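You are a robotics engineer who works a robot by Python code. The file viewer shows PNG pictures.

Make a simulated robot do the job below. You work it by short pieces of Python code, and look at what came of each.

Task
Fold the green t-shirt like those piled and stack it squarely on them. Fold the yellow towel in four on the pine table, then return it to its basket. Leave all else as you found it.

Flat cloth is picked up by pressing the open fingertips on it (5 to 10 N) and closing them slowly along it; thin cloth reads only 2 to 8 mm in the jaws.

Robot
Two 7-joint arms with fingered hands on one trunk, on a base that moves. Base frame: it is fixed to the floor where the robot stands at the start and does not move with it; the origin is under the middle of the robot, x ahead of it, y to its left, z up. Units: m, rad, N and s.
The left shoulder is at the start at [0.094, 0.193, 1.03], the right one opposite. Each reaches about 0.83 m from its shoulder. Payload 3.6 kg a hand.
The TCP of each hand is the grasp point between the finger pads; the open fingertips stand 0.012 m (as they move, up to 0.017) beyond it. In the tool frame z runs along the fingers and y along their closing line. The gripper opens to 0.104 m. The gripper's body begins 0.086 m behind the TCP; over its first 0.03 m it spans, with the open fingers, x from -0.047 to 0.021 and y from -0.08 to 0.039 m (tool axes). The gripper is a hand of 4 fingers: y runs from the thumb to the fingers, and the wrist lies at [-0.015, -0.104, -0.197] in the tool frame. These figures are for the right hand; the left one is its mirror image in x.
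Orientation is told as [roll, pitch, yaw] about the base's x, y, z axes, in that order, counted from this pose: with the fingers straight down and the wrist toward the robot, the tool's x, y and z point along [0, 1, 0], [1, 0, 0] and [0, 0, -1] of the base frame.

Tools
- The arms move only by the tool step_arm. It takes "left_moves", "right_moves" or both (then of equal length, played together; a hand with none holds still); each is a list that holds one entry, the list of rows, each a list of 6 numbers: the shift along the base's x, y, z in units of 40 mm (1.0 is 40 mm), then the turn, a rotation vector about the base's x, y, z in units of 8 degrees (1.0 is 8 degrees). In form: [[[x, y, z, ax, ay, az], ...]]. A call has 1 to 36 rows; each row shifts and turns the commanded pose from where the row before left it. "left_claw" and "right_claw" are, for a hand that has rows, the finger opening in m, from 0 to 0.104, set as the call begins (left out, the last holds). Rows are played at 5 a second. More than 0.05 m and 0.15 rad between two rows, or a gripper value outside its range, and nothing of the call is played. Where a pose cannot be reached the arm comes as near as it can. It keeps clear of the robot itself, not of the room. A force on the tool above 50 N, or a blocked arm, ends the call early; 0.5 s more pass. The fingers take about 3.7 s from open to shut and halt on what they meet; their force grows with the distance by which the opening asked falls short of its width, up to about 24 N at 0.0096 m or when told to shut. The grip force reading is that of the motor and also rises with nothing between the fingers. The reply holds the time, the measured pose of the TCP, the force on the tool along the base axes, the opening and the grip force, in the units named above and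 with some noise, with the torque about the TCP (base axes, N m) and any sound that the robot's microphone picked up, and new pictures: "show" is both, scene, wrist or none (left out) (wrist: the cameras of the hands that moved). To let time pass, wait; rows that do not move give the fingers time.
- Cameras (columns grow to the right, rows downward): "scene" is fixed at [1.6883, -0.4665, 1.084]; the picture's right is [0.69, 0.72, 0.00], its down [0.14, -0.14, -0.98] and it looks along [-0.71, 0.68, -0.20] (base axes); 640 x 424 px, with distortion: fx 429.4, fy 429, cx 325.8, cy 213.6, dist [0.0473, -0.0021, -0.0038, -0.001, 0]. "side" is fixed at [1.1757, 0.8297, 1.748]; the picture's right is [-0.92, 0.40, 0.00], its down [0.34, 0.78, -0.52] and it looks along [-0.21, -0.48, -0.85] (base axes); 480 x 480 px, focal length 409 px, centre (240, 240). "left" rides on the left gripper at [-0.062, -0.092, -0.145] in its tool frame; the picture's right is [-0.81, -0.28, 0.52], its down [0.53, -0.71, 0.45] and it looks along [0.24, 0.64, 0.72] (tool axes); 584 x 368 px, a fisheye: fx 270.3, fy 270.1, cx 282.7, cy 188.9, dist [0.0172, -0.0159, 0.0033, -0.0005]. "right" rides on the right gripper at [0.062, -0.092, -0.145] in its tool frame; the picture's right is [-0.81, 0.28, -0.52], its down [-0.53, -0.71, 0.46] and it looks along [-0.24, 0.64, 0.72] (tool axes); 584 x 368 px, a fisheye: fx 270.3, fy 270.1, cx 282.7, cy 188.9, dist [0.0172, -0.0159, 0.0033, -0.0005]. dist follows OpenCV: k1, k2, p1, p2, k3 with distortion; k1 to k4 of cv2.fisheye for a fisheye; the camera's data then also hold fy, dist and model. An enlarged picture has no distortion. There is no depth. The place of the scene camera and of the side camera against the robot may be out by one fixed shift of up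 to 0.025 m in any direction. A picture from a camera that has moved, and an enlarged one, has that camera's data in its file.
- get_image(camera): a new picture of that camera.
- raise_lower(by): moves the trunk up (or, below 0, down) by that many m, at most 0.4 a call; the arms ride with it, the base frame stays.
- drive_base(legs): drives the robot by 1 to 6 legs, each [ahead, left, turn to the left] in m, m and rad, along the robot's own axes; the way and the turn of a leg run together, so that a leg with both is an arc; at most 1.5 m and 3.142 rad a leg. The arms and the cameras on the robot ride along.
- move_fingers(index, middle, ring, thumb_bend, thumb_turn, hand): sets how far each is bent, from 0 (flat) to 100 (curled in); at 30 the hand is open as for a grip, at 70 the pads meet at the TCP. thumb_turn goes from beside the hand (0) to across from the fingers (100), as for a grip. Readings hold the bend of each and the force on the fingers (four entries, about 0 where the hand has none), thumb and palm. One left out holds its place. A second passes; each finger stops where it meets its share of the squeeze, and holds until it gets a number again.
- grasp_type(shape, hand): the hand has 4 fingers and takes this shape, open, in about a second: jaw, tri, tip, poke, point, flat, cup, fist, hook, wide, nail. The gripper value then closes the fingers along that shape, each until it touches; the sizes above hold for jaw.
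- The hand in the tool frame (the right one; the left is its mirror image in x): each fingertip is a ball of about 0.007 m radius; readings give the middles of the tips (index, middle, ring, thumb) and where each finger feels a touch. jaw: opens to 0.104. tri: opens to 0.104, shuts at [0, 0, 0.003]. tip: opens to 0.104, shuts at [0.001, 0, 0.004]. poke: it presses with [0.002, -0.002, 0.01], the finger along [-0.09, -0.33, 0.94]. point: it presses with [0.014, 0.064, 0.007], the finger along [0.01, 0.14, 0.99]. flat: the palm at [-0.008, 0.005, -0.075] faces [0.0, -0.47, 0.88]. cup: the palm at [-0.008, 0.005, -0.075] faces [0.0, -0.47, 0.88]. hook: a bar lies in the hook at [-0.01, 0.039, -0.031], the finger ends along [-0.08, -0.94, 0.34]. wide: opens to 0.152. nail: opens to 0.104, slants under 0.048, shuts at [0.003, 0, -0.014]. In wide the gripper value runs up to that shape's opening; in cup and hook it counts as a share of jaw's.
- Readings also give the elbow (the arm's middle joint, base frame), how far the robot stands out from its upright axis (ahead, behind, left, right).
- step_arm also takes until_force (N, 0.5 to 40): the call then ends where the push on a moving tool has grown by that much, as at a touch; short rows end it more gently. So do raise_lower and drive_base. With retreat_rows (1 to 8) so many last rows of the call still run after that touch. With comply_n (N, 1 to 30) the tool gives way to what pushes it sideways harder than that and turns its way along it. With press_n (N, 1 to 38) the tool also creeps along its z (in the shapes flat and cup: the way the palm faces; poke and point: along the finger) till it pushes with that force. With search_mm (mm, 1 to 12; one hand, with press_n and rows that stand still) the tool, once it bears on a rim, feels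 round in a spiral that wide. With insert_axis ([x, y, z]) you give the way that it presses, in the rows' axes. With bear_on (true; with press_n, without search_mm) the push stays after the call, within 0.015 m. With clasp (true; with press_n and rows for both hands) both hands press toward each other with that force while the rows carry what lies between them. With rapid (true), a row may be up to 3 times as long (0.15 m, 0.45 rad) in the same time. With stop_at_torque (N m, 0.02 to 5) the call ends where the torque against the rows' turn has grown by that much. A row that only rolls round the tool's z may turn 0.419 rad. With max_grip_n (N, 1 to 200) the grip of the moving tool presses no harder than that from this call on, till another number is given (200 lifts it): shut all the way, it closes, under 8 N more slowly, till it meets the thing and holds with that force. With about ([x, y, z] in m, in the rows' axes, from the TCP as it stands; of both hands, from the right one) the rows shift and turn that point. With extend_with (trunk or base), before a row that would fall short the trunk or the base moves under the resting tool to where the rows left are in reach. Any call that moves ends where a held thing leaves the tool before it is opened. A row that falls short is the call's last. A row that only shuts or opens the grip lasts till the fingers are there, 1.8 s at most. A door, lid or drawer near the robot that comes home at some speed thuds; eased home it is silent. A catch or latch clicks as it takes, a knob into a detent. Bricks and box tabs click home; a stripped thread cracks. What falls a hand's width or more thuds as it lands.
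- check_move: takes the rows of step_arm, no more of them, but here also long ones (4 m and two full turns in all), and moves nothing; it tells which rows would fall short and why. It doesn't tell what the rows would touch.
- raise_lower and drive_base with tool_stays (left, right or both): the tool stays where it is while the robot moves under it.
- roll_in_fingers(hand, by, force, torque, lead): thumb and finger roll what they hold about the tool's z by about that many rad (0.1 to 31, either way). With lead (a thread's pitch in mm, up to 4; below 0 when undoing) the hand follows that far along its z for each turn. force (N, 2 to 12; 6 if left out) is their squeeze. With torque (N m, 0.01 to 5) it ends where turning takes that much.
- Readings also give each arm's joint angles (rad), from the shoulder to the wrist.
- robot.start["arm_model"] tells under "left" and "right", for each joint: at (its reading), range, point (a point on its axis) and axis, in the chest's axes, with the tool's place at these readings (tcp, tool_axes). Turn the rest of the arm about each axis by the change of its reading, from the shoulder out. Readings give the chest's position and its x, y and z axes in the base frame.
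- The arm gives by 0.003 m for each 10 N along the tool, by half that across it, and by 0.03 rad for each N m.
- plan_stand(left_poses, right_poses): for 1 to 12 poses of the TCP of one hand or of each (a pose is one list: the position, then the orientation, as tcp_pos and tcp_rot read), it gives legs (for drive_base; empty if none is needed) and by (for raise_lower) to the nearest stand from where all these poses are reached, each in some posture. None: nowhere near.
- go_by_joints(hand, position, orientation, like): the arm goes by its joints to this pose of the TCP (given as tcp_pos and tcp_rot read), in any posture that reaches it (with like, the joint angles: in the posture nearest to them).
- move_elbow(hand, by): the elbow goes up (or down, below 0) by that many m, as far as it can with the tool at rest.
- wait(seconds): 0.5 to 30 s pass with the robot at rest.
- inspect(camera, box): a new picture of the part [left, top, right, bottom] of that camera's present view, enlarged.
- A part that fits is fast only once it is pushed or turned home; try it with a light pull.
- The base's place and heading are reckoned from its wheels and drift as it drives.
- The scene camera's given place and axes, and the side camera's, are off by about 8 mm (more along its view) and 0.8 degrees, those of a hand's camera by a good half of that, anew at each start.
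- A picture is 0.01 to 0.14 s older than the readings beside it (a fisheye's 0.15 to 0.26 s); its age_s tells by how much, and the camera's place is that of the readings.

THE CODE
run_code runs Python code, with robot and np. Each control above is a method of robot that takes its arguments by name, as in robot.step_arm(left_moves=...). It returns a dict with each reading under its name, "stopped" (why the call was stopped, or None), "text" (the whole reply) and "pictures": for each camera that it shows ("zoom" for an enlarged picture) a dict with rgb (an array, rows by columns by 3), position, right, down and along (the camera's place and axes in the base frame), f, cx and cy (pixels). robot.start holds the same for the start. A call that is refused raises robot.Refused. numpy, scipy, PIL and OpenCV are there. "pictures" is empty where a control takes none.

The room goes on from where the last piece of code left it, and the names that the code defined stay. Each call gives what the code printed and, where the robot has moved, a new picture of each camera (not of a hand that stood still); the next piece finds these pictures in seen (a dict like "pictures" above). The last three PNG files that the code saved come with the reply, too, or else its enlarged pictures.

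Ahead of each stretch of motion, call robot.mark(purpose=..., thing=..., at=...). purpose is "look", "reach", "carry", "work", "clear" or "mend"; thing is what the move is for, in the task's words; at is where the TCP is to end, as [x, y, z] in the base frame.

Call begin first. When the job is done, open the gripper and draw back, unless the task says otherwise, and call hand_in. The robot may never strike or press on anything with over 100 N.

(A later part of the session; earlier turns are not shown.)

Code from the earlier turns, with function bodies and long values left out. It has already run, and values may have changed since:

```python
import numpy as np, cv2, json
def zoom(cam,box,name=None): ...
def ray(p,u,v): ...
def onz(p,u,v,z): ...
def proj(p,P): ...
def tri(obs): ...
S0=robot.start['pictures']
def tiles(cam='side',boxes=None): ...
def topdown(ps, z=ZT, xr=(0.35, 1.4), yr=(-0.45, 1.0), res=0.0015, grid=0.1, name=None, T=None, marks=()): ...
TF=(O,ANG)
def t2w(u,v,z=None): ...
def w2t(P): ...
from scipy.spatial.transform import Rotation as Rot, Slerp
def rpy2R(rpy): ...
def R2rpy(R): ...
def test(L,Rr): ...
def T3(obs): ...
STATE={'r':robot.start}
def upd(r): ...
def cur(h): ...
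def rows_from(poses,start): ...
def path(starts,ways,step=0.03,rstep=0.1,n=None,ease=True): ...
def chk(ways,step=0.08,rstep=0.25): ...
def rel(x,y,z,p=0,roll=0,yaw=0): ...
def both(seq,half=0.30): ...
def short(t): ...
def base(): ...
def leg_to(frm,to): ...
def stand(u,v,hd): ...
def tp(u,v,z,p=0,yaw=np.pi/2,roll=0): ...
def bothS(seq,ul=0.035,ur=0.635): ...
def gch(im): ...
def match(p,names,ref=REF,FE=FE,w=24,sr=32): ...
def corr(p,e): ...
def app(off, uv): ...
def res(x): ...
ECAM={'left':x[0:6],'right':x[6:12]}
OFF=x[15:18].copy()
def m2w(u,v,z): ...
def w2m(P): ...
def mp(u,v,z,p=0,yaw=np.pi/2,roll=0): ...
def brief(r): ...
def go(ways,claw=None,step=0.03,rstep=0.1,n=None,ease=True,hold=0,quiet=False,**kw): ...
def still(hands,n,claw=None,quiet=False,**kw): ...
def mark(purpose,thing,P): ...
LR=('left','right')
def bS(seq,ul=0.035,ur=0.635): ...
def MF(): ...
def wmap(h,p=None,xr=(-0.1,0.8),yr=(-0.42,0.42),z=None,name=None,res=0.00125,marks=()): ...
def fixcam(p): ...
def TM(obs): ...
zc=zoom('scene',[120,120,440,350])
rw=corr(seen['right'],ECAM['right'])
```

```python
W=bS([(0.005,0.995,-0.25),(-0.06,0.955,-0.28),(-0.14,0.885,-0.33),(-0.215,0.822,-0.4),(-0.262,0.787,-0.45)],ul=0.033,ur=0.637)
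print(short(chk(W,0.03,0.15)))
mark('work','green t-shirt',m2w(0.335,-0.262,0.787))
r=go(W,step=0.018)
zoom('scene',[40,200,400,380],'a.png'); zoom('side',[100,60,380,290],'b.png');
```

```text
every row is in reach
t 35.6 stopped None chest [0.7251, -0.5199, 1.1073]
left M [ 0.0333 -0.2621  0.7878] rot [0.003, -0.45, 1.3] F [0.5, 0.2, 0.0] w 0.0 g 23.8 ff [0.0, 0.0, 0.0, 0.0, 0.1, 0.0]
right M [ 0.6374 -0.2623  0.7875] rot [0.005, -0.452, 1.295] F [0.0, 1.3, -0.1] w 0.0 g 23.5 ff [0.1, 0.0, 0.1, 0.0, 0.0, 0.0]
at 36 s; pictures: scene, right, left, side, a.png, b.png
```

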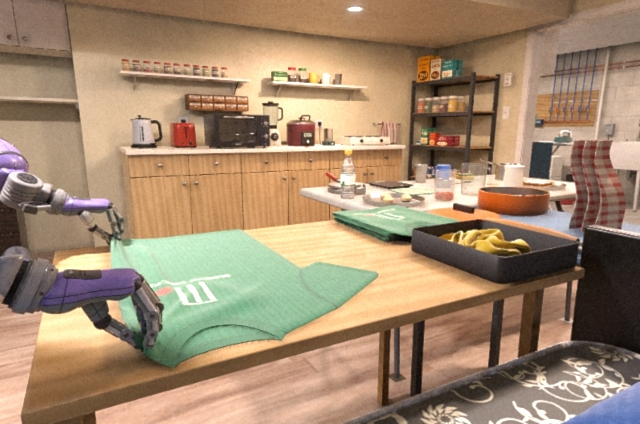

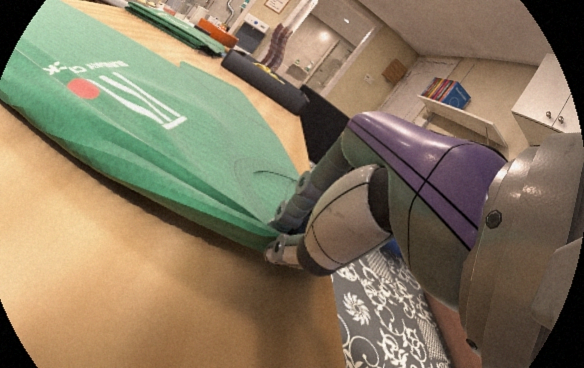

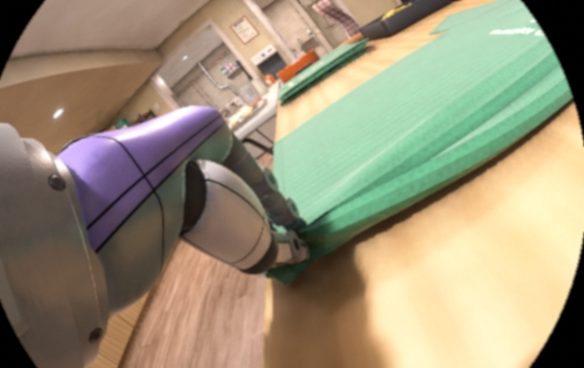

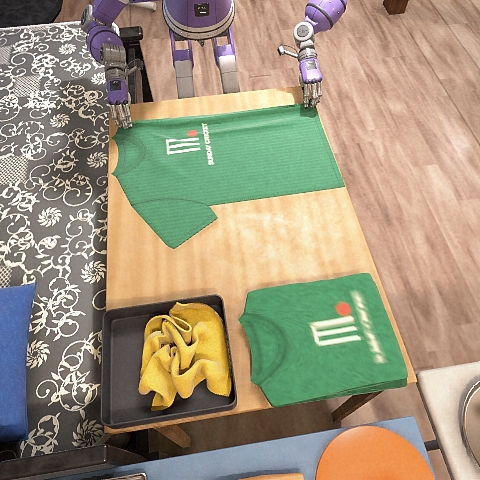

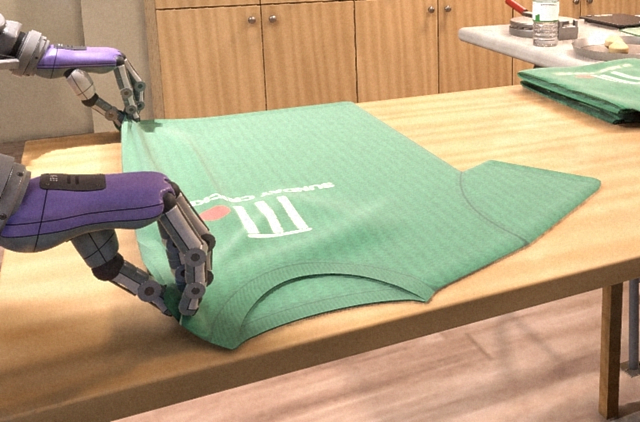

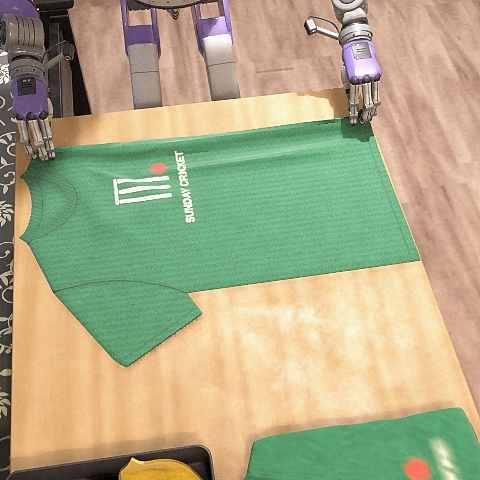

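```python
mark('clear','green t-shirt',m2w(0.335,-0.25,0.87))
r=still(LR,5,claw=0.035,quiet=True)
r=go(bS([(-0.275,0.803,-0.42),(-0.28,0.83,-0.3),(-0.22,0.88,-0.1)],ul=0.033,ur=0.637),step=0.015)
def smap(name='a.png',xr=(-0.08,0.78),yr=(-0.45,0.42),z=0.772,res=0.001,marks=(),boxes=None):
    ps=[robot.get_image(camera='side')['pictures']['side']]+tiles(boxes=boxes)
    return topdown(ps,z=z,T=TF,xr=xr,yr=yr,res=res,grid=0.05,name=name,marks=marks)
smap(); zoom('scene',[40,200,400,380],'b.png');
```

```text
t 38.8 stopped None chest [0.7252, -0.5199, 1.1073]
left M [ 0.0337 -0.2791  0.8365] rot [-0.003, -0.283, 1.304] F [-0.3, 0.2, 0.1] w 0.0356 g 0.0 ff [0.0, 0.0, 0.0, 0.0, 0.0, 0.1]
right M [ 0.6374 -0.279   0.8244] rot [0.002, -0.325, 1.304] F [0.5, 0.3, -0.1] w 0.036 g 0.0 ff [0.0, 0.1, 0.0, 0.1, 0.1, 0.1]
at 39 s; pictures: scene, right, left, side, a.png, b.png
```

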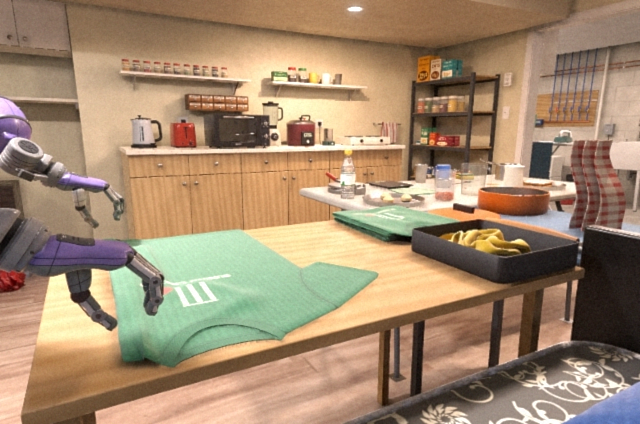

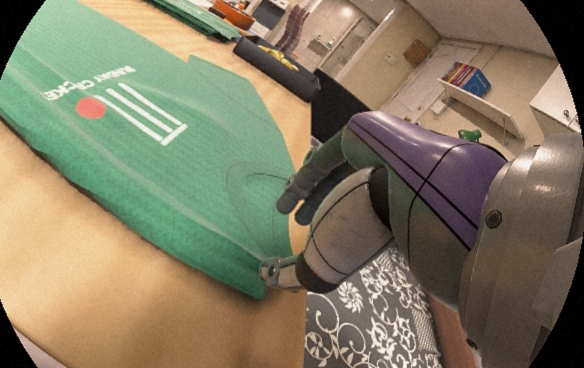

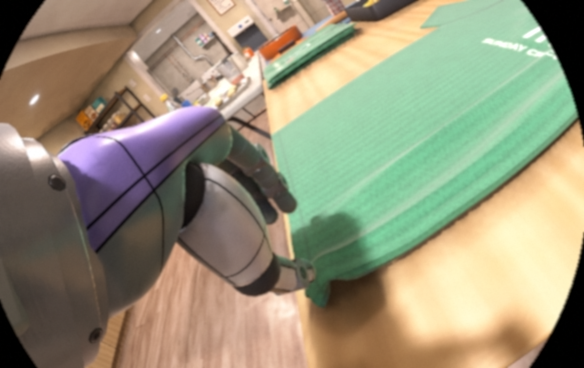

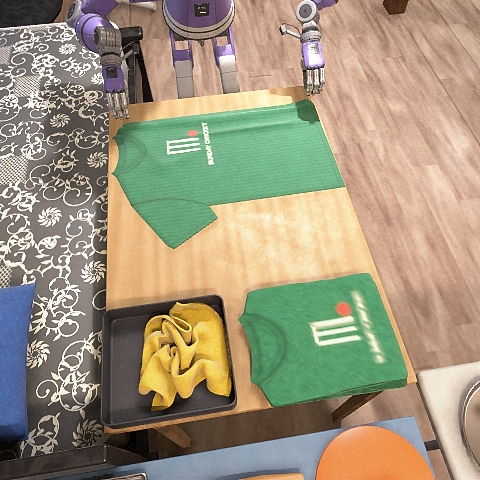

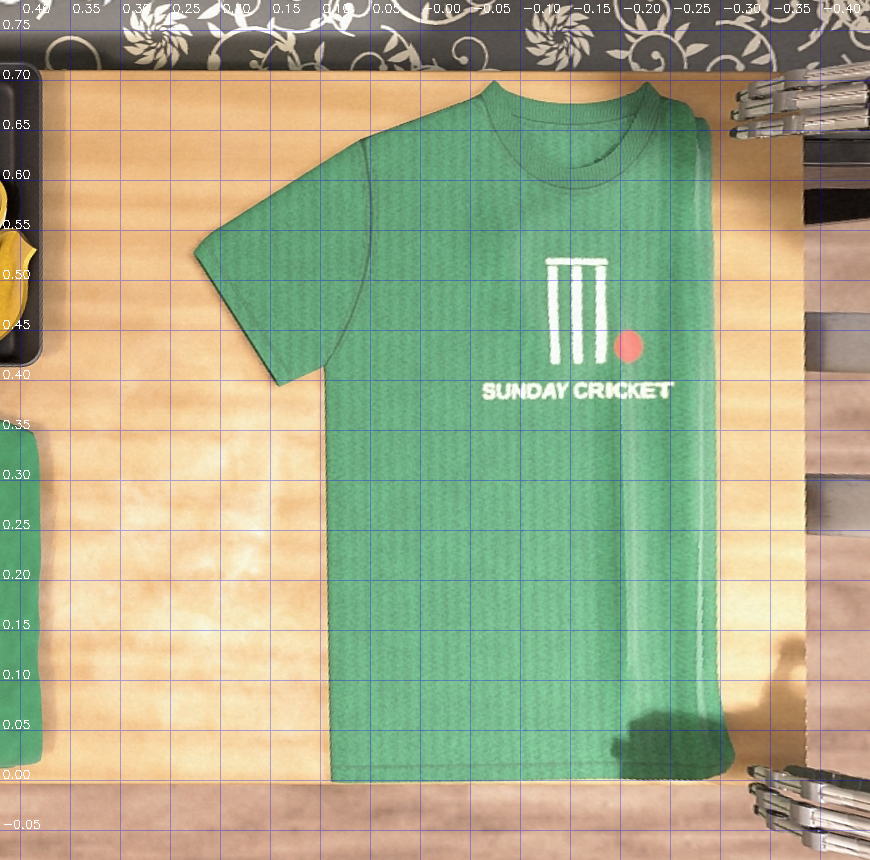

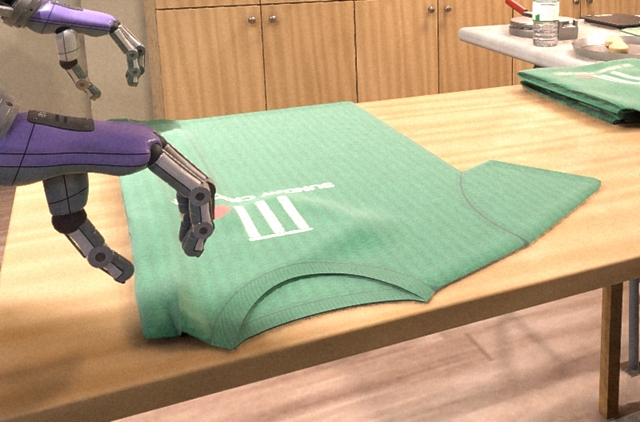

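```python
print(STATE['r']['text'])
zoom('left',[230,200,400,340],'a.png'); zoom('side',[280,85,340,145],'b.png'); zoom('scene',[100,310,220,380],'c.png');
```

```text
t: 38.8
left_tcp_pos: [0.523, -0.0981, 0.8365]
left_tcp_rot: [-0.003, -0.283, 1.304]
left_wrist_force: [-0.3, 0.2, 0.1]
left_torque: [-0.03, -0.04, -0.05]
left_grip_width: 0.0356
left_grasp_force: 0.0
left_shape: jaw
left_bend: [57.0, 56.0, 56.0, 56.0, 100.0]
left_finger forces: [0.0, 0.0, 0.0, 0.0, 0.0, 0.1]
left_fingertips: [[-0.0065, 0.0264, 0.0044], [0.0112, 0.0243, 0.0038], [0.0276, 0.0253, 0.0], [-0.0005, -0.0266, 0.0033]]
left_joint angles: [0.316, 1.986, -0.45, 2.503, -0.138, -0.78, 2.042]
left_elbow: [0.277, -0.325, 1.2]
right_tcp_pos: [1.1072, -0.2596, 0.8244]
right_tcp_rot: [0.002, -0.325, 1.304]
right_wrist_force: [0.5, 0.3, -0.1]
right_torque: [-0.04, 0.03, 0.05]
right_grip_width: 0.036
right_grasp_force: 0.0
right_shape: jaw
right_bend: [57.0, 57.0, 57.0, 56.0, 100.0]
right_finger forces: [0.0, 0.1, 0.0, 0.1, 0.1, 0.1]
right_fingertips: [[0.0069, 0.0252, 0.0036], [-0.0115, 0.0251, 0.0032], [-0.0274, 0.0248, 0.0005], [0.0007, -0.0249, 0.0026]]
right_joint angles: [0.026, 0.803, 0.353, 2.512, -2.683, 1.03, -2.601]
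right_elbow: [1.116, -0.697, 0.903]
right hand out of reach, approached as far as the arm can: row 5 (row 5: joint 4 at its end (1 is at the shoulder); short by 0.012 m and 0.052 rad)
left joints allow a turn about the tool's z of: [5.061, 0.0]
right joints allow a turn about the tool's z of: [0.0, -0.524]
trunk travel left (down, up): [-0.327, 0.209]
robot x, y, heading: [0.7094, -0.583, 1.305]
stands out: [0.47, 0.28, 0.56, 0.5]
chest position: [0.7252, -0.5199, 1.1073]
chest axes: [[0.2196, 0.8109, -0.5424], [-0.9652, 0.2615, 0.0001], [0.1419, 0.5235, 0.8401]]
at 39 s; pictures: a.png, b.png, c.png
```

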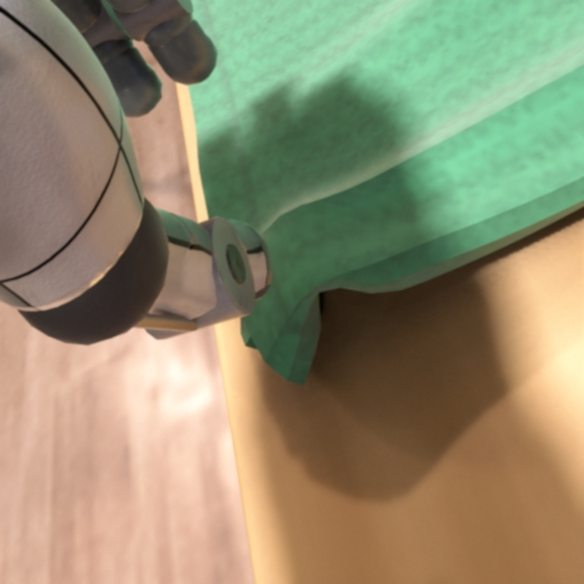

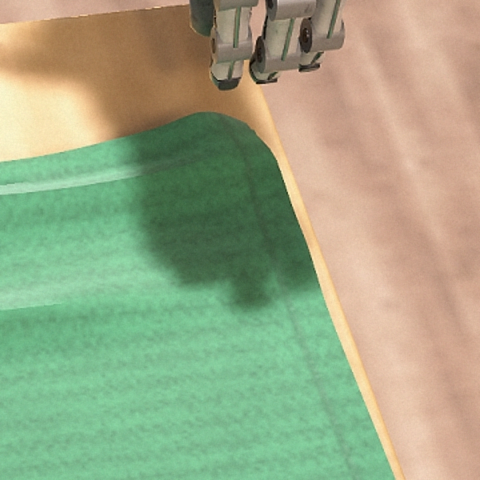

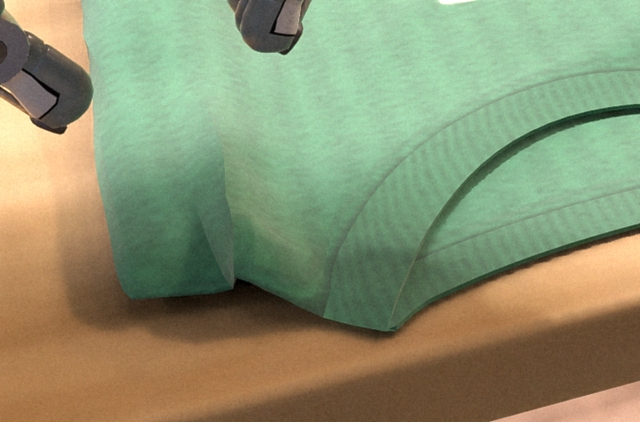

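```python
def bS2(seq,ul=0.035,ur=0.633,dl=-0.005,dr=0.005): return {'left':[mp(ul,v+dl,z,p) for v,z,p in seq],'right':[mp(ur,v+dr,z,p) for v,z,p in seq]}
print(short(chk(bS2([(-0.15,0.86,-0.1),(-0.02,0.80,0),(-0.02,0.773,0),(-0.07,0.87,0),(-0.27,1.02,0),(-0.05,0.79,0.3)]),0.035,0.15)))
print(short(chk(bS2([(-0.15,0.86,-0.1),(-0.02,0.80,0),(-0.02,0.773,0),(-0.07,0.87,0),(-0.27,1.02,0),(-0.01,0.79,0.35),(0.01,0.84,0.2)]),0.035,0.15)))
```

```text
every row is in reach
right hand would fall short: row 30 (row 30: joint 7 at its end (1 is at the shoulder); short by 0.004 m and 0.0 rad; another posture of the arm reaches the last pose; wi
at 39 s; pictures: scene, side
```

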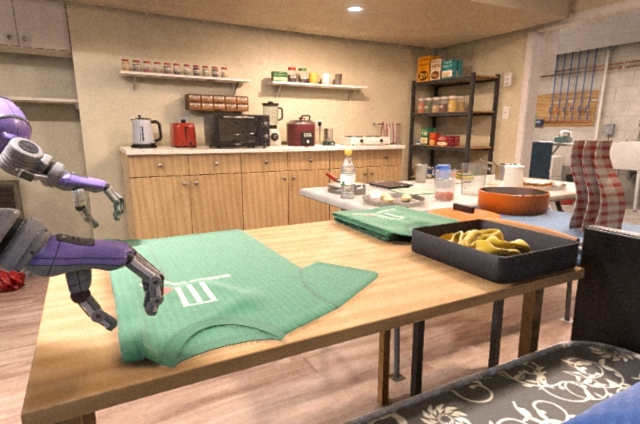

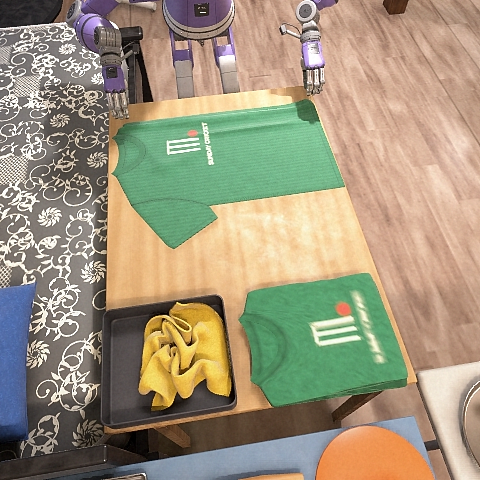

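```python
mark('reach','green t-shirt',m2w(0.335,-0.02,0.775))
r=go(bS2([(-0.15,0.85,-0.12),(-0.035,0.815,0),(-0.02,0.783,0)]),claw=0.07,step=0.025)
r=still(LR,6,press_n=8)
mark('work','green t-shirt',m2w(0.335,-0.02,0.775))
r=still(LR,10,claw=0.0,press_n=8)
smap();
```

```text
t 42.1 stopped None chest [0.7249, -0.52, 1.108]
left M [ 0.034  -0.0246  0.783 ] rot [0.004, 0.004, 1.3] F [-0.1, 0.1, 0.5] w 0.0696 g 0.1 ff [0.1, 0.0, 0.0, 0.1, 0.0, 0.0]
right M [ 0.6335 -0.0145  0.7829] rot [-0.002, 0.003, 1.302] F [-0.2, 0.2, 0.2] w 0.0684 g 0.1 ff [0.1, 0.0, 0.0, 0.1, 0.0, 0.0]
t 43.7 stopped None chest [0.7247, -0.5214, 1.1081]
left M [ 0.0343 -0.024   0.7721] rot [0.003, -0.005, 1.299] F [-0.3, -1.8, 8.8] w 0.0692 g 0.1 ff [0.0, 0.0, 0.0, 0.1, 0.0, 0.0]
right M [ 0.6327 -0.0151  0.7718] rot [0.0, -0.002, 1.304] F [-0.2, 0.8, 7.5] w 0.068 g 0.1 ff [0.1, 0.0, 0.0, 0.0, 0.0, 0.0]
t 49.1 stopped None chest [0.7247, -0.5214, 1.108]
left M [ 0.0351 -0.0248  0.7732] rot [0.002, -0.002, 1.298] F [0.8, -1.0, 7.8] w 0.0 g 24.4 ff [0.0, 0.0, 0.0, 0.1, 0.0, 0.1]
right M [ 0.6324 -0.0151  0.7727] rot [0.0, -0.002, 1.302] F [-0.9, 0.0, 8.8] w 0.0 g 24.2 ff [0.0, 0.0, 0.0, 0.0, 0.0, 0.1]
at 49 s; pictures: scene, right, left, side, a.png
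```

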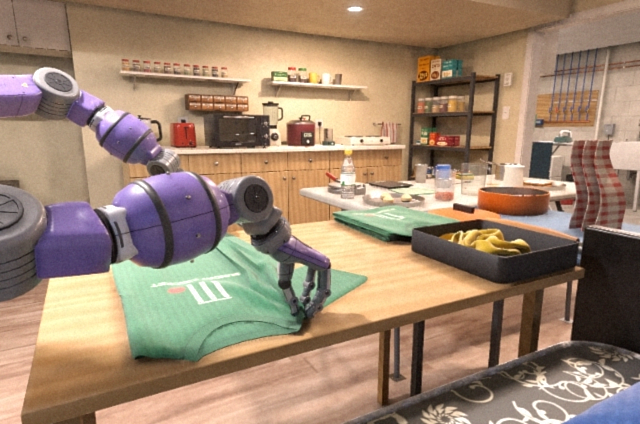

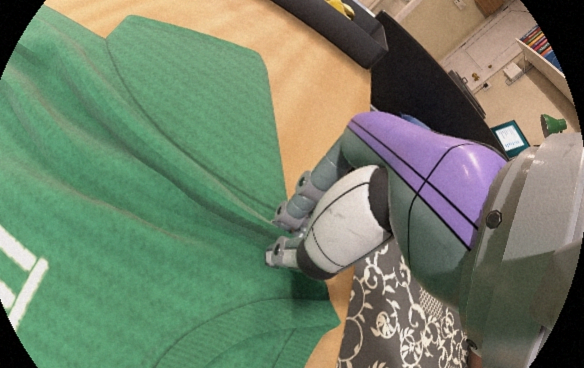

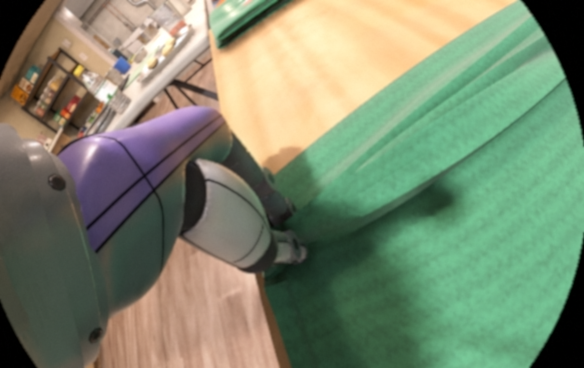

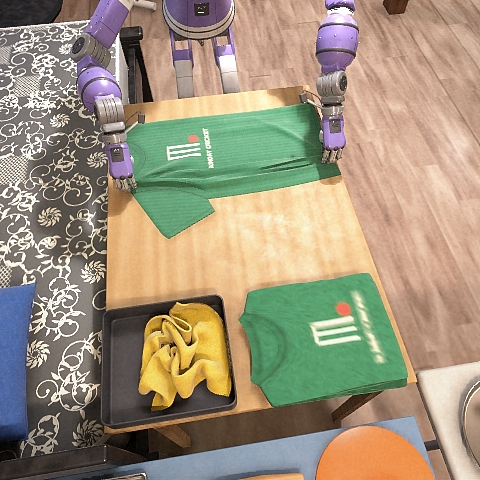

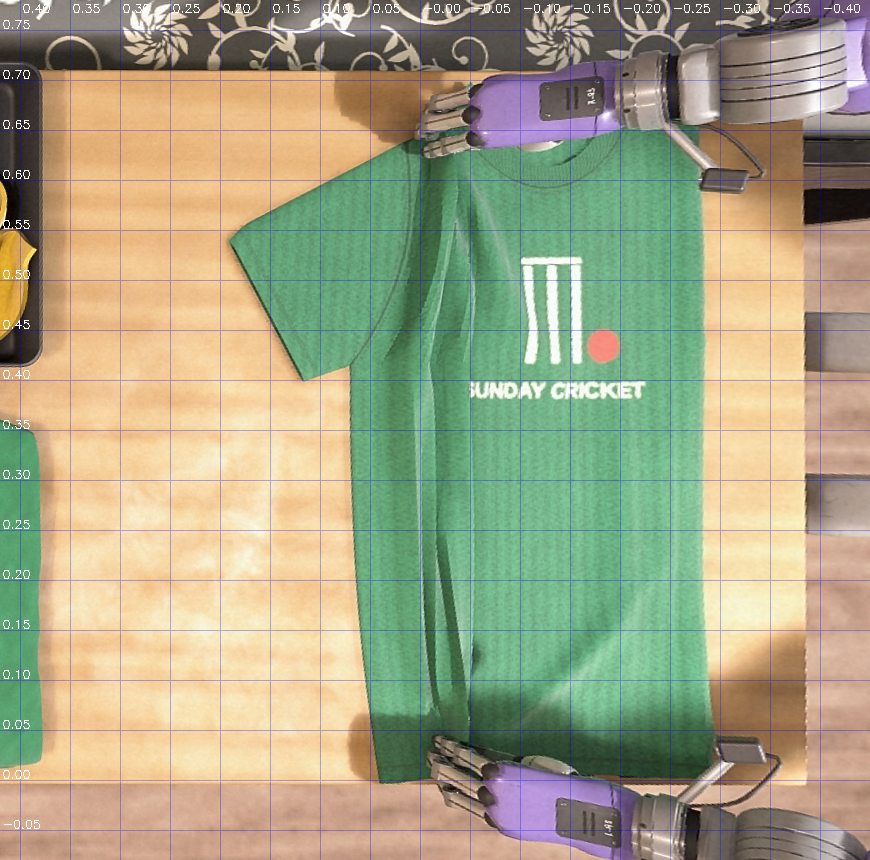

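```python
mark('work','green t-shirt',m2w(0.335,-0.245,1.01))
W=bS2([(-0.04,0.81,0),(-0.11,0.90,0),(-0.19,0.975,0),(-0.245,1.01,0)],ul=0.033,ur=0.635)
print(short(chk(W,0.03,0.15)))
r=go(W,step=0.018)
zc=zoom('scene',[20,130,340,380],'a.png'); zs=zoom('side',[90,50,360,260],'b.png');
```

```text
every row is in reach
t 53.7 stopped None chest [0.7251, -0.5197, 1.1063]
left M [ 0.0327 -0.2509  1.0047] rot [0.004, 0.004, 1.298] F [0.7, -0.2, -0.7] w 0.0 g 22.9 ff [0.1, 0.0, 0.0, 0.0, 0.0, 0.0]
right M [ 0.6359 -0.2404  1.0049] rot [-0.002, 0.002, 1.3] F [-0.6, 0.7, -0.3] w 0.0 g 23.9 ff [0.0, 0.0, 0.1, 0.1, 0.1, 0.0]
at 54 s; pictures: scene, right, left, side, a.png, b.png
```

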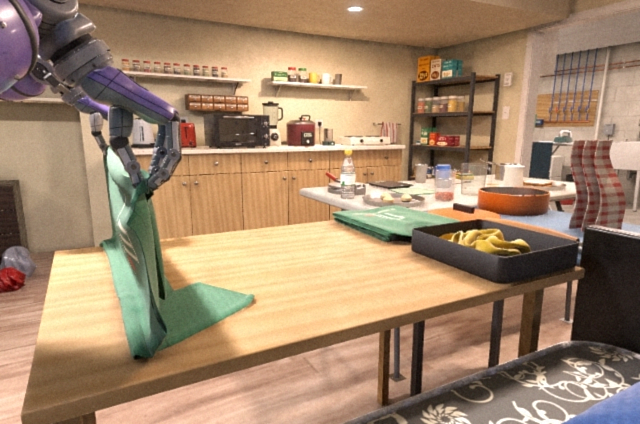

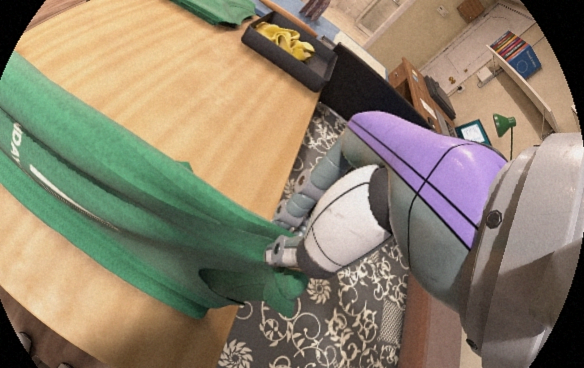

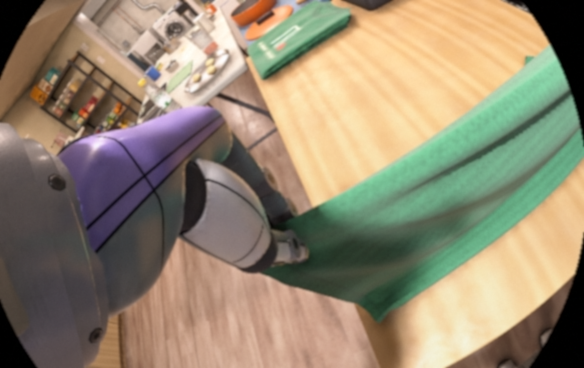

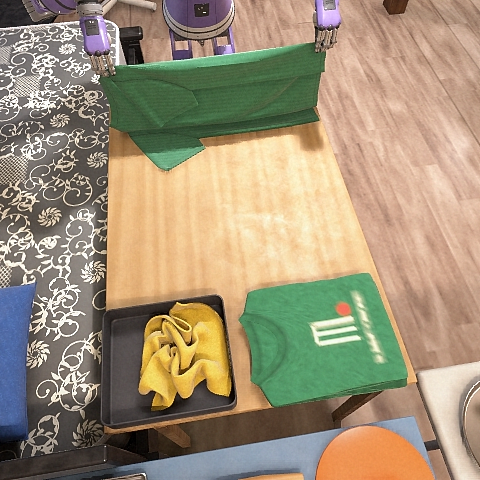

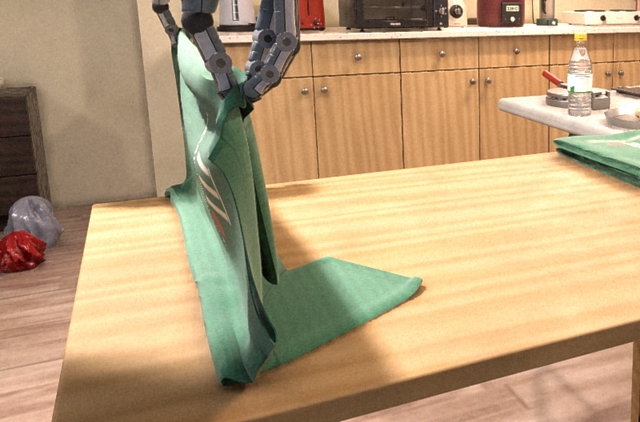

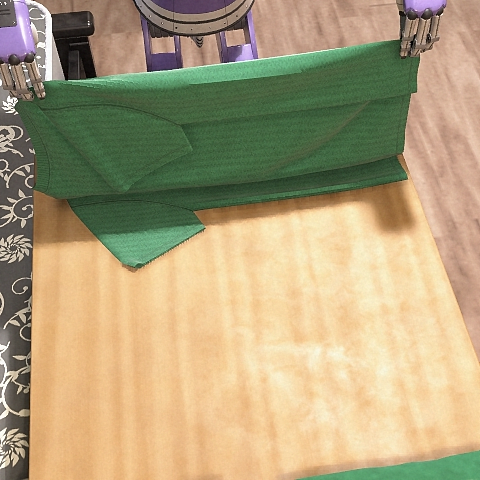

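```python
print('hanging tip',T3([(zc,275,283),(zs,125,191)]))
print('lying tip',T3([(zc,423,281),(zs,133,268)]), w2t(onz(zs,133,268,0.772)))
print('lying sleeve corner',w2t(onz(zs,205,229,0.772)))
print('flap hem corner',w2t(onz(zs,407,180,0.772)),'armpit',w2t(onz(zs,193,210,0.772)))
print(STATE['r']['text'])
```

```text
hanging tip (array([ 0.5352, -0.2164,  0.8021]), [0.0014, 0.0014])
lying tip (array([ 0.5343, -0.0608,  0.7713]), [0.001, 0.001]) [ 0.53467592 -0.05894841  0.772     ]
lying sleeve corner [ 0.39985624 -0.1312624   0.772     ]
flap hem corner [ 0.0052753  -0.19720452  0.772     ] armpit [ 0.41647314 -0.18202976  0.772     ]
t: 53.7
left_tcp_pos: [0.5296, -0.0706, 1.0047]
left_tcp_rot: [0.004, 0.004, 1.298]
left_wrist_force: [0.7, -0.2, -0.7]
left_torque: [0.01, -0.02, -0.01]
left_grip_width: 0.0
left_grasp_force: 22.9
left_shape: jaw
left_bend: [70.0, 71.0, 72.0, 70.0, 100.0]
left_finger forces: [0.1, 0.0, 0.0, 0.0, 0.0, 0.0]
left_fingertips: [[-0.0064, 0.0028, 0.004], [0.0098, 0.0036, 0.0044], [0.0268, -0.0003, -0.0004], [-0.0002, -0.0094, 0.0039]]
left_joint angles: [0.297, 1.716, 0.606, 2.255, 1.435, -1.269, 0.799]
left_elbow: [0.258, -0.335, 1.148]
right_tcp_pos: [1.1161, -0.2218, 1.0049]
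right_tcp_rot: [-0.002, 0.002, 1.3]
right_wrist_force: [-0.6, 0.7, -0.3]
right_torque: [-0.06, 0.02, 0.01]
right_grip_width: 0.0
right_grasp_force: 23.9
right_shape: jaw
right_bend: [71.0, 71.0, 72.0, 66.0, 100.0]
right_finger forces: [0.0, 0.0, 0.1, 0.1, 0.1, 0.0]
right_fingertips: [[0.0058, 0.0006, 0.0038], [-0.0113, 0.0029, 0.0052], [-0.0274, -0.0005, -0.0001], [0.0013, -0.0134, 0.003]]
right_joint angles: [1.518, 1.325, -0.459, 2.244, -1.852, 1.604, -2.377]
right_elbow: [1.227, -0.548, 1.065]
left joints allow a turn about the tool's z of: [3.491, -2.443]
right joints allow a turn about the tool's z of: [5.585, -0.524]
trunk travel left (down, up): [-0.327, 0.209]
robot x, y, heading: [0.7094, -0.5829, 1.305]
stands out: [0.5, 0.28, 0.57, 0.57]
chest position: [0.7251, -0.5197, 1.1063]
chest axes: [[0.2195, 0.8104, -0.5432], [-0.9652, 0.2615, 0.0], [0.142, 0.5243, 0.8396]]
at 54 s; pictures: none, as the robot has not moved
```

```python
W=bS2([(-0.262,0.985,0.12),(-0.215,0.966,0.18),(-0.14,0.915,0.22),(-0.082,0.848,0.26),(-0.051,0.788,0.28)],ul=0.033,ur=0.635)
c=short(chk(W,0.02,0.15)); print(c)
assert c.startswith('every')
mark('work','green t-shirt',m2w(0.335,-0.051,0.788))
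r=go(W,step=0.016)
smap(); zoom('scene',[80,200,400,380],'b.png');
```

```text
every row is in reach
t 59.7 stopped None chest [0.7251, -0.5197, 1.1063]
left M [ 0.0329 -0.0551  0.7881] rot [-0.007, 0.279, 1.306] F [0.7, 0.3, 0.2] w 0.0 g 24.3 ff [0.0, 0.0, 0.0, 0.0, 0.1, 0.0]
right M [ 0.6347 -0.0455  0.7877] rot [-0.003, 0.278, 1.304] F [-0.1, 0.2, 0.0] w 0.0 g 24.0 ff [0.0, 0.1, 0.1, 0.1, 0.1, 0.0]
at 60 s; pictures: scene, right, left, side, a.png, b.png
```

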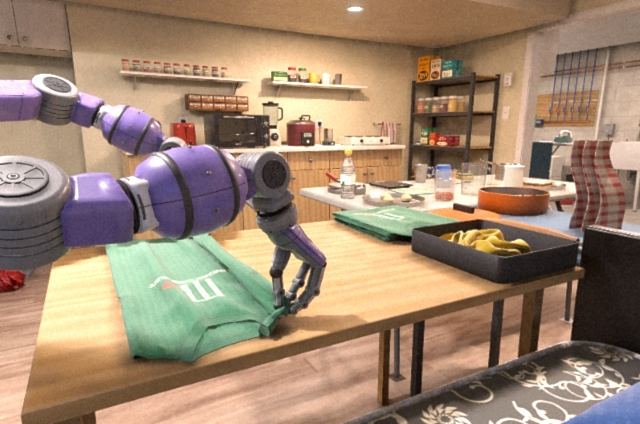

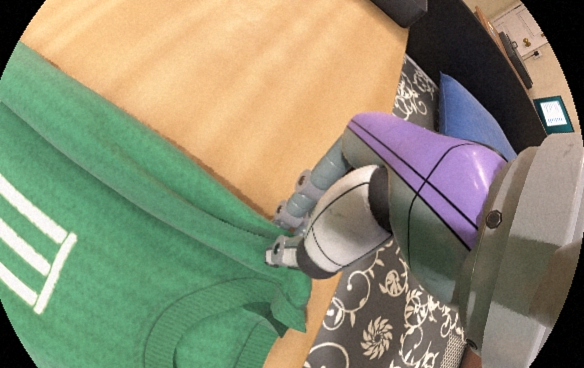

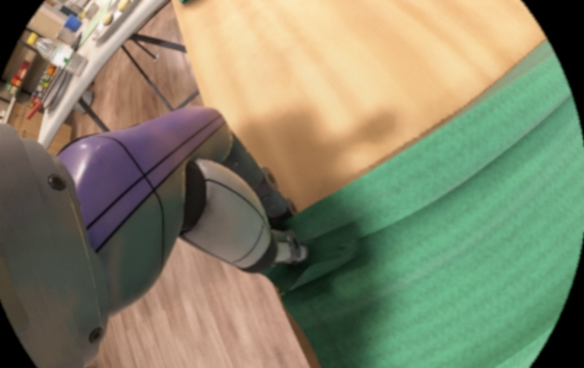

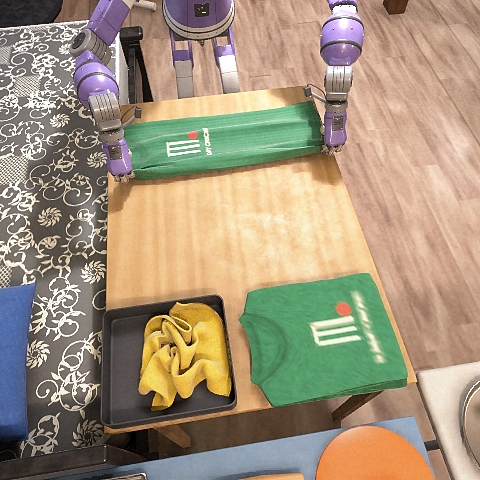

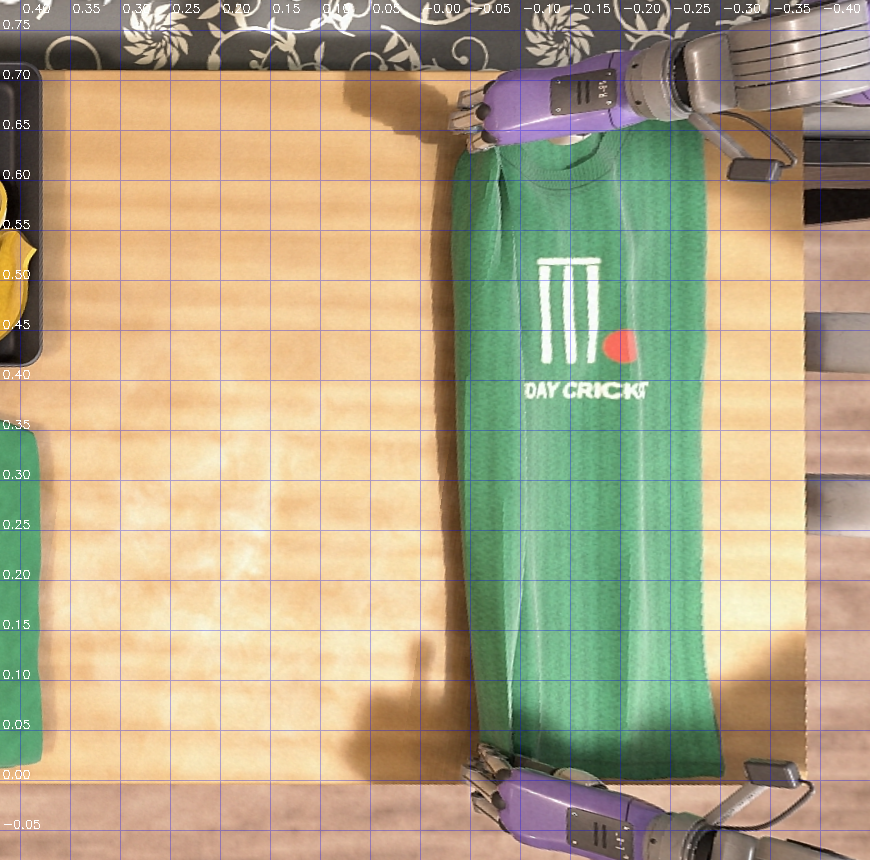

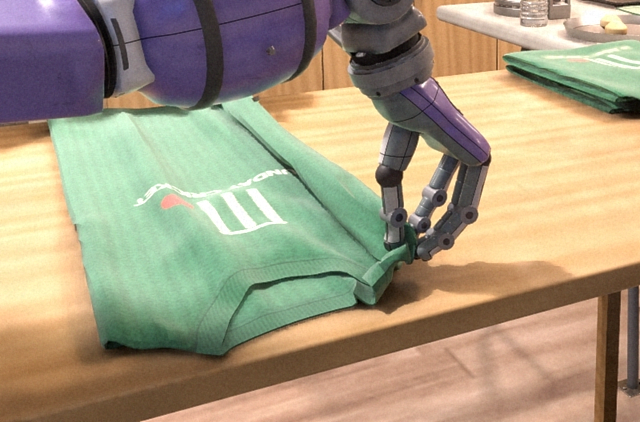

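```python
W1=bS2([(-0.038,0.787,0.28)],ul=0.033,ur=0.635,dl=-0.002)
W2=bS2([(-0.038,0.787,0.28),(-0.02,0.803,0.24),(-0.012,0.83,0.15),(-0.06,0.92,0.0),(-0.15,0.98,0)],ul=0.033,ur=0.635,dl=-0.002)
c=short(chk(W2,0.015,0.15)); print(c)
assert c.startswith('every')
r=go(W1,step=0.006,ease=False,quiet=True)
mark('clear','green t-shirt',m2w(0.335,-0.15,0.98))
r=still(LR,5,claw=0.035,quiet=True)
r=go({h:W2[h][1:] for h in LR},step=0.02)
smap(); zoom('scene',[80,200,400,380],'b.png');
```

```text
every row is in reach
t 66.7 stopped None chest [0.7251, -0.5198, 1.1069]
left M [ 0.0334 -0.1518  0.9798] rot [-0.005, 0.002, 1.302] F [0.2, 0.0, -0.1] w 0.0356 g 0.2 ff [0.1, 0.0, 0.0, 0.0, 0.1, 0.0]
right M [ 0.6355 -0.1453  0.9797] rot [-0.002, -0.002, 1.302] F [0.4, 0.6, 0.4] w 0.0352 g 0.0 ff [0.0, 0.0, 0.1, 0.0, 0.0, 0.0]
at 67 s; pictures: scene, right, left, side, a.png, b.png
```

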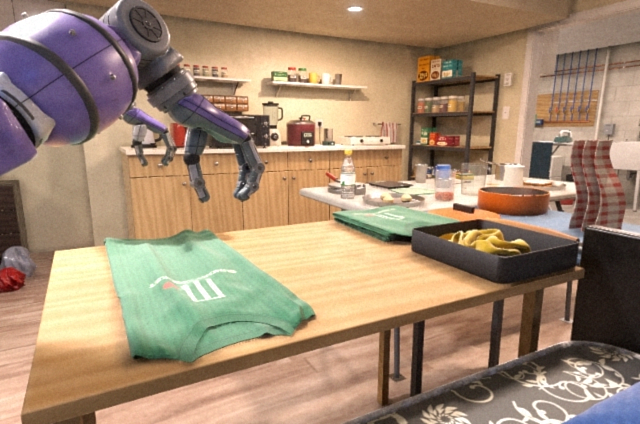

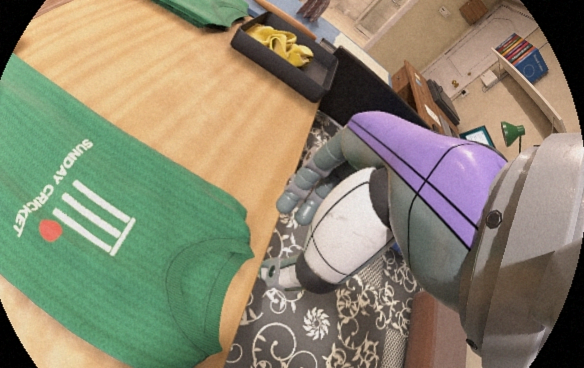

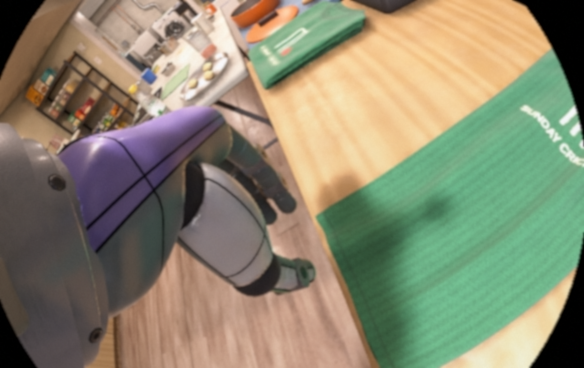

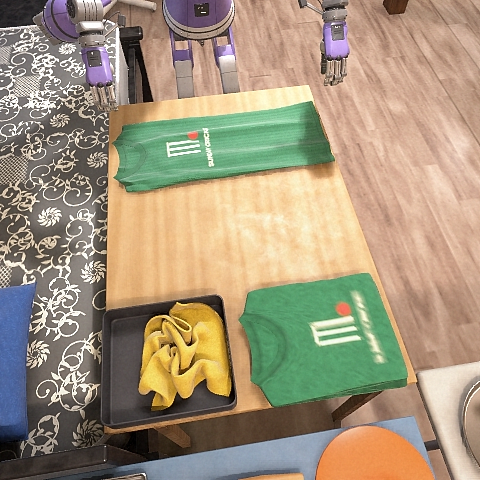

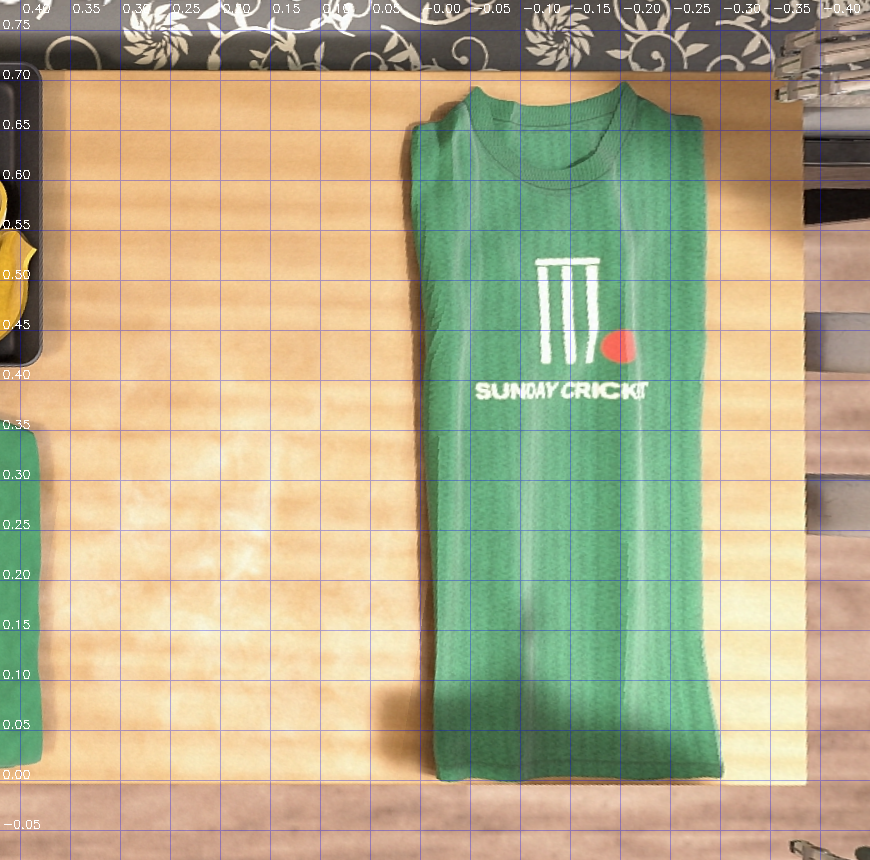

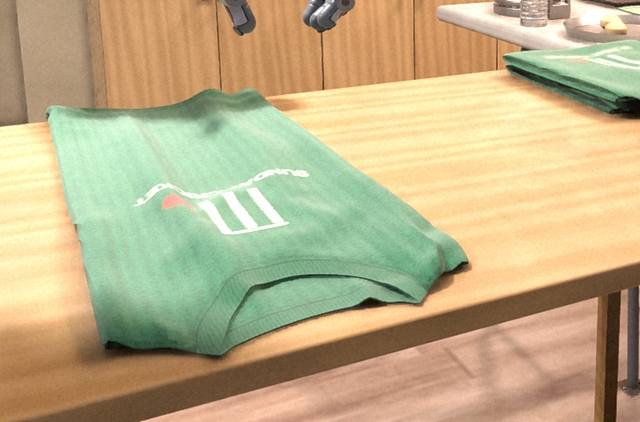

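```python
def mstand(u,v,hd): return np.array(list(m2w(u,v,0)[:2])+[TF[1]+OFF[2]+hd])
def sim_legs(b,legs,n=20):
    out=[]; b=np.array(b,float)
    for a,l,t in legs:
        for i in range(n):
            h=b[2]+t/n/2; b=b+[(a*np.cos(h)-l*np.sin(h))/n,(a*np.sin(h)+l*np.cos(h))/n,t/n]; out.append(b.copy())
    return np.array(out)
def clear_table(bs):
    M=np.array([w2m([b[0],b[1],0])[:2] for b in bs])
    du=np.maximum(np.maximum(-0.005-M[:,0],M[:,0]-0.71),0); dv=np.maximum(np.maximum(-0.39-M[:,1],M[:,1]-0.67),0)
    return np.hypot(du,dv).round(2)
A=mstand(-0.2,-0.60,np.pi/4); B=mstand(-0.27,-0.12,0)
legs=[leg_to(base(),A),leg_to(A,B)]
print(w2m(list(base()[:2])+[0]),legs); print(clear_table(sim_legs(base(),legs)))
zl=zoom('left',[110,20,270,140],'a.png'); zc=zoom('scene',[280,130,480,240],'b.png')
```

```text
[ 0.34134012 -0.69509327  0.        ] [[-0.12184546932052114, 0.553159512751018, -0.7893999221124761], [0.12261992337874146, 0.4844877011086955, -0.7853981633974483]]
[0.31 0.32 0.32 0.32 0.32 0.32 0.32 0.32 0.32 0.31 0.31 0.3  0.29 0.29
 0.28 0.28 0.28 0.28 0.28 0.29 0.28 0.27 0.27 0.27 0.27 0.27 0.27 0.27
 0.27 0.28 0.28 0.28 0.28 0.28 0.28 0.28 0.28 0.28 0.27 0.27]
at 67 s; pictures: a.png, b.png
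```

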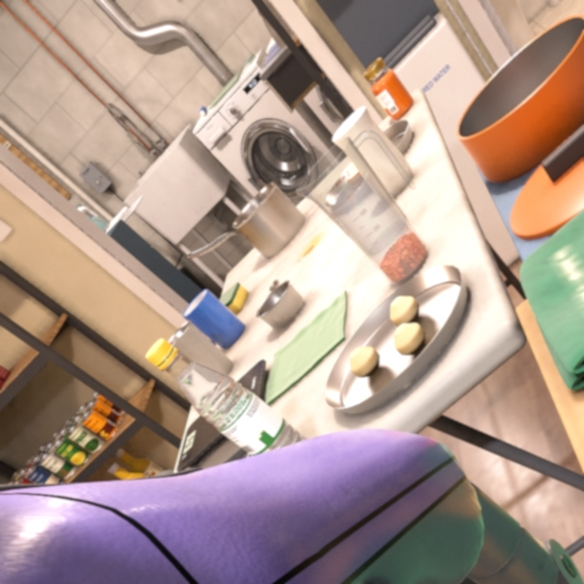

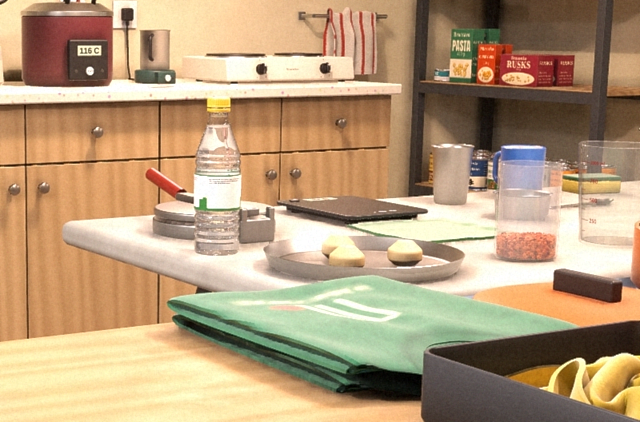

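```python
zlc=corr(zl,ECAM['left'])
print('bottle cap',TM([(zlc,158,350),(fixcam(zc),218,100)]))
print('dough',TM([(zlc,364,360),(fixcam(zc),337,248)]))
print('lentil jar',TM([(zlc,404,257),(fixcam(zc),525,247)]))
for z in (0.74,0.76,0.78):
    print(z,'white corner near',w2t(onz(S0['side'],420,371,z)).round(3),'far',w2t(onz(zc,64,225,z)).round(3))
```

```text
bottle cap (array([-0.3756,  0.7054,  0.9736]), [0.0045, 0.0045])
dough (array([-0.2388,  0.8148,  0.7786]), [0.0066, 0.0066])
lentil jar (array([-0.1429,  1.066 ,  0.7748]), [0.0074, 0.0074])
0.74 white corner near [-0.032  0.64   0.74 ] far [-0.865  0.7    0.74 ]
0.76 white corner near [-0.023  0.644  0.76 ] far [-0.741  0.641  0.76 ]
0.78 white corner near [-0.013  0.647  0.78 ] far [-0.618  0.582  0.78 ]
at 67 s; pictures: none, as the robot has not moved
```

```python
B=mstand(-0.30,-0.12,0); legs=[leg_to(base(),A),leg_to(A,B)]
mark('reach','green t-shirt',m2w(0.335,-0.145,0.78))
r=upd(robot.raise_lower(by=0.07))
r=upd(robot.drive_base(legs=legs)); brief(r); print(w2m(list(base()[:2])+[0]),base()[2]-TF[1]-OFF[2]); print(r['text'])
```

```text
t 78.0 stopped None chest [0.301, 0.1203, 1.1732]
left M [0.2536 0.1773 1.0499] rot [-0.005, 0.004, -0.269] F [0.0, -0.2, 0.4] w 0.0356 g 0.1 ff [0.1, 0.1, 0.0, 0.0, 0.0, 0.0]
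right M [ 0.2594 -0.4243  1.0496] rot [-0.002, 0.002, -0.269] F [0.4, -0.2, 0.2] w 0.0352 g 0.0 ff [0.0, 0.1, 0.0, 0.2, 0.0, 0.0]
[-0.2893381  -0.12710736  0.        ] 0.0007980855099244469
t: 78.0
left_tcp_pos: [0.858, 0.2847, 1.0499]
left_tcp_rot: [-0.005, 0.004, -0.269]
left_wrist_force: [0.0, -0.2, 0.4]
left_torque: [0.04, 0.03, 0.01]
left_grip_width: 0.0356
left_grasp_force: 0.1
left_shape: jaw
left_bend: [57.0, 56.0, 57.0, 56.0, 100.0]
left_finger forces: [0.1, 0.1, 0.0, 0.0, 0.0, 0.0]
left_fingertips: [[-0.0068, 0.0246, 0.0043], [0.011, 0.0247, 0.0038], [0.0267, 0.025, 0.0002], [0.0001, -0.026, 0.0028]]
left_joint angles: [-0.045, 2.166, 0.487, 1.873, 1.58, -0.785, 0.771]
left_elbow: [0.549, 0.513, 1.31]
right_tcp_pos: [0.7026, -0.299, 1.0496]
right_tcp_rot: [-0.002, 0.002, -0.269]
right_wrist_force: [0.4, -0.2, 0.2]
right_torque: [0.02, 0.08, 0.03]
right_grip_width: 0.0352
right_grasp_force: 0.0
right_shape: jaw
right_bend: [56.0, 56.0, 57.0, 57.0, 100.0]
right_finger forces: [0.0, 0.1, 0.0, 0.2, 0.0, 0.0]
right_fingertips: [[0.0063, 0.0257, 0.0039], [-0.0112, 0.0247, 0.0042], [-0.0272, 0.0252, -0.0003], [-0.0007, -0.0258, 0.0033]]
right_joint angles: [1.642, 1.066, -0.74, 1.871, -2.046, 1.543, -2.532]
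right_elbow: [0.355, -0.367, 1.114]
trunk travel left (down, up): [-0.397, 0.139]
robot x, y, heading: [0.2511, 0.1354, -0.269]
stands out: [0.61, 0.26, 0.52, 0.53]
chest position: [0.301, 0.1203, 1.1732]
chest axes: [[0.8482, -0.2305, -0.4769], [0.2623, 0.965, 0.0002], [0.4601, -0.1253, 0.879]]
at 78 s; pictures: scene, right, left, side
```

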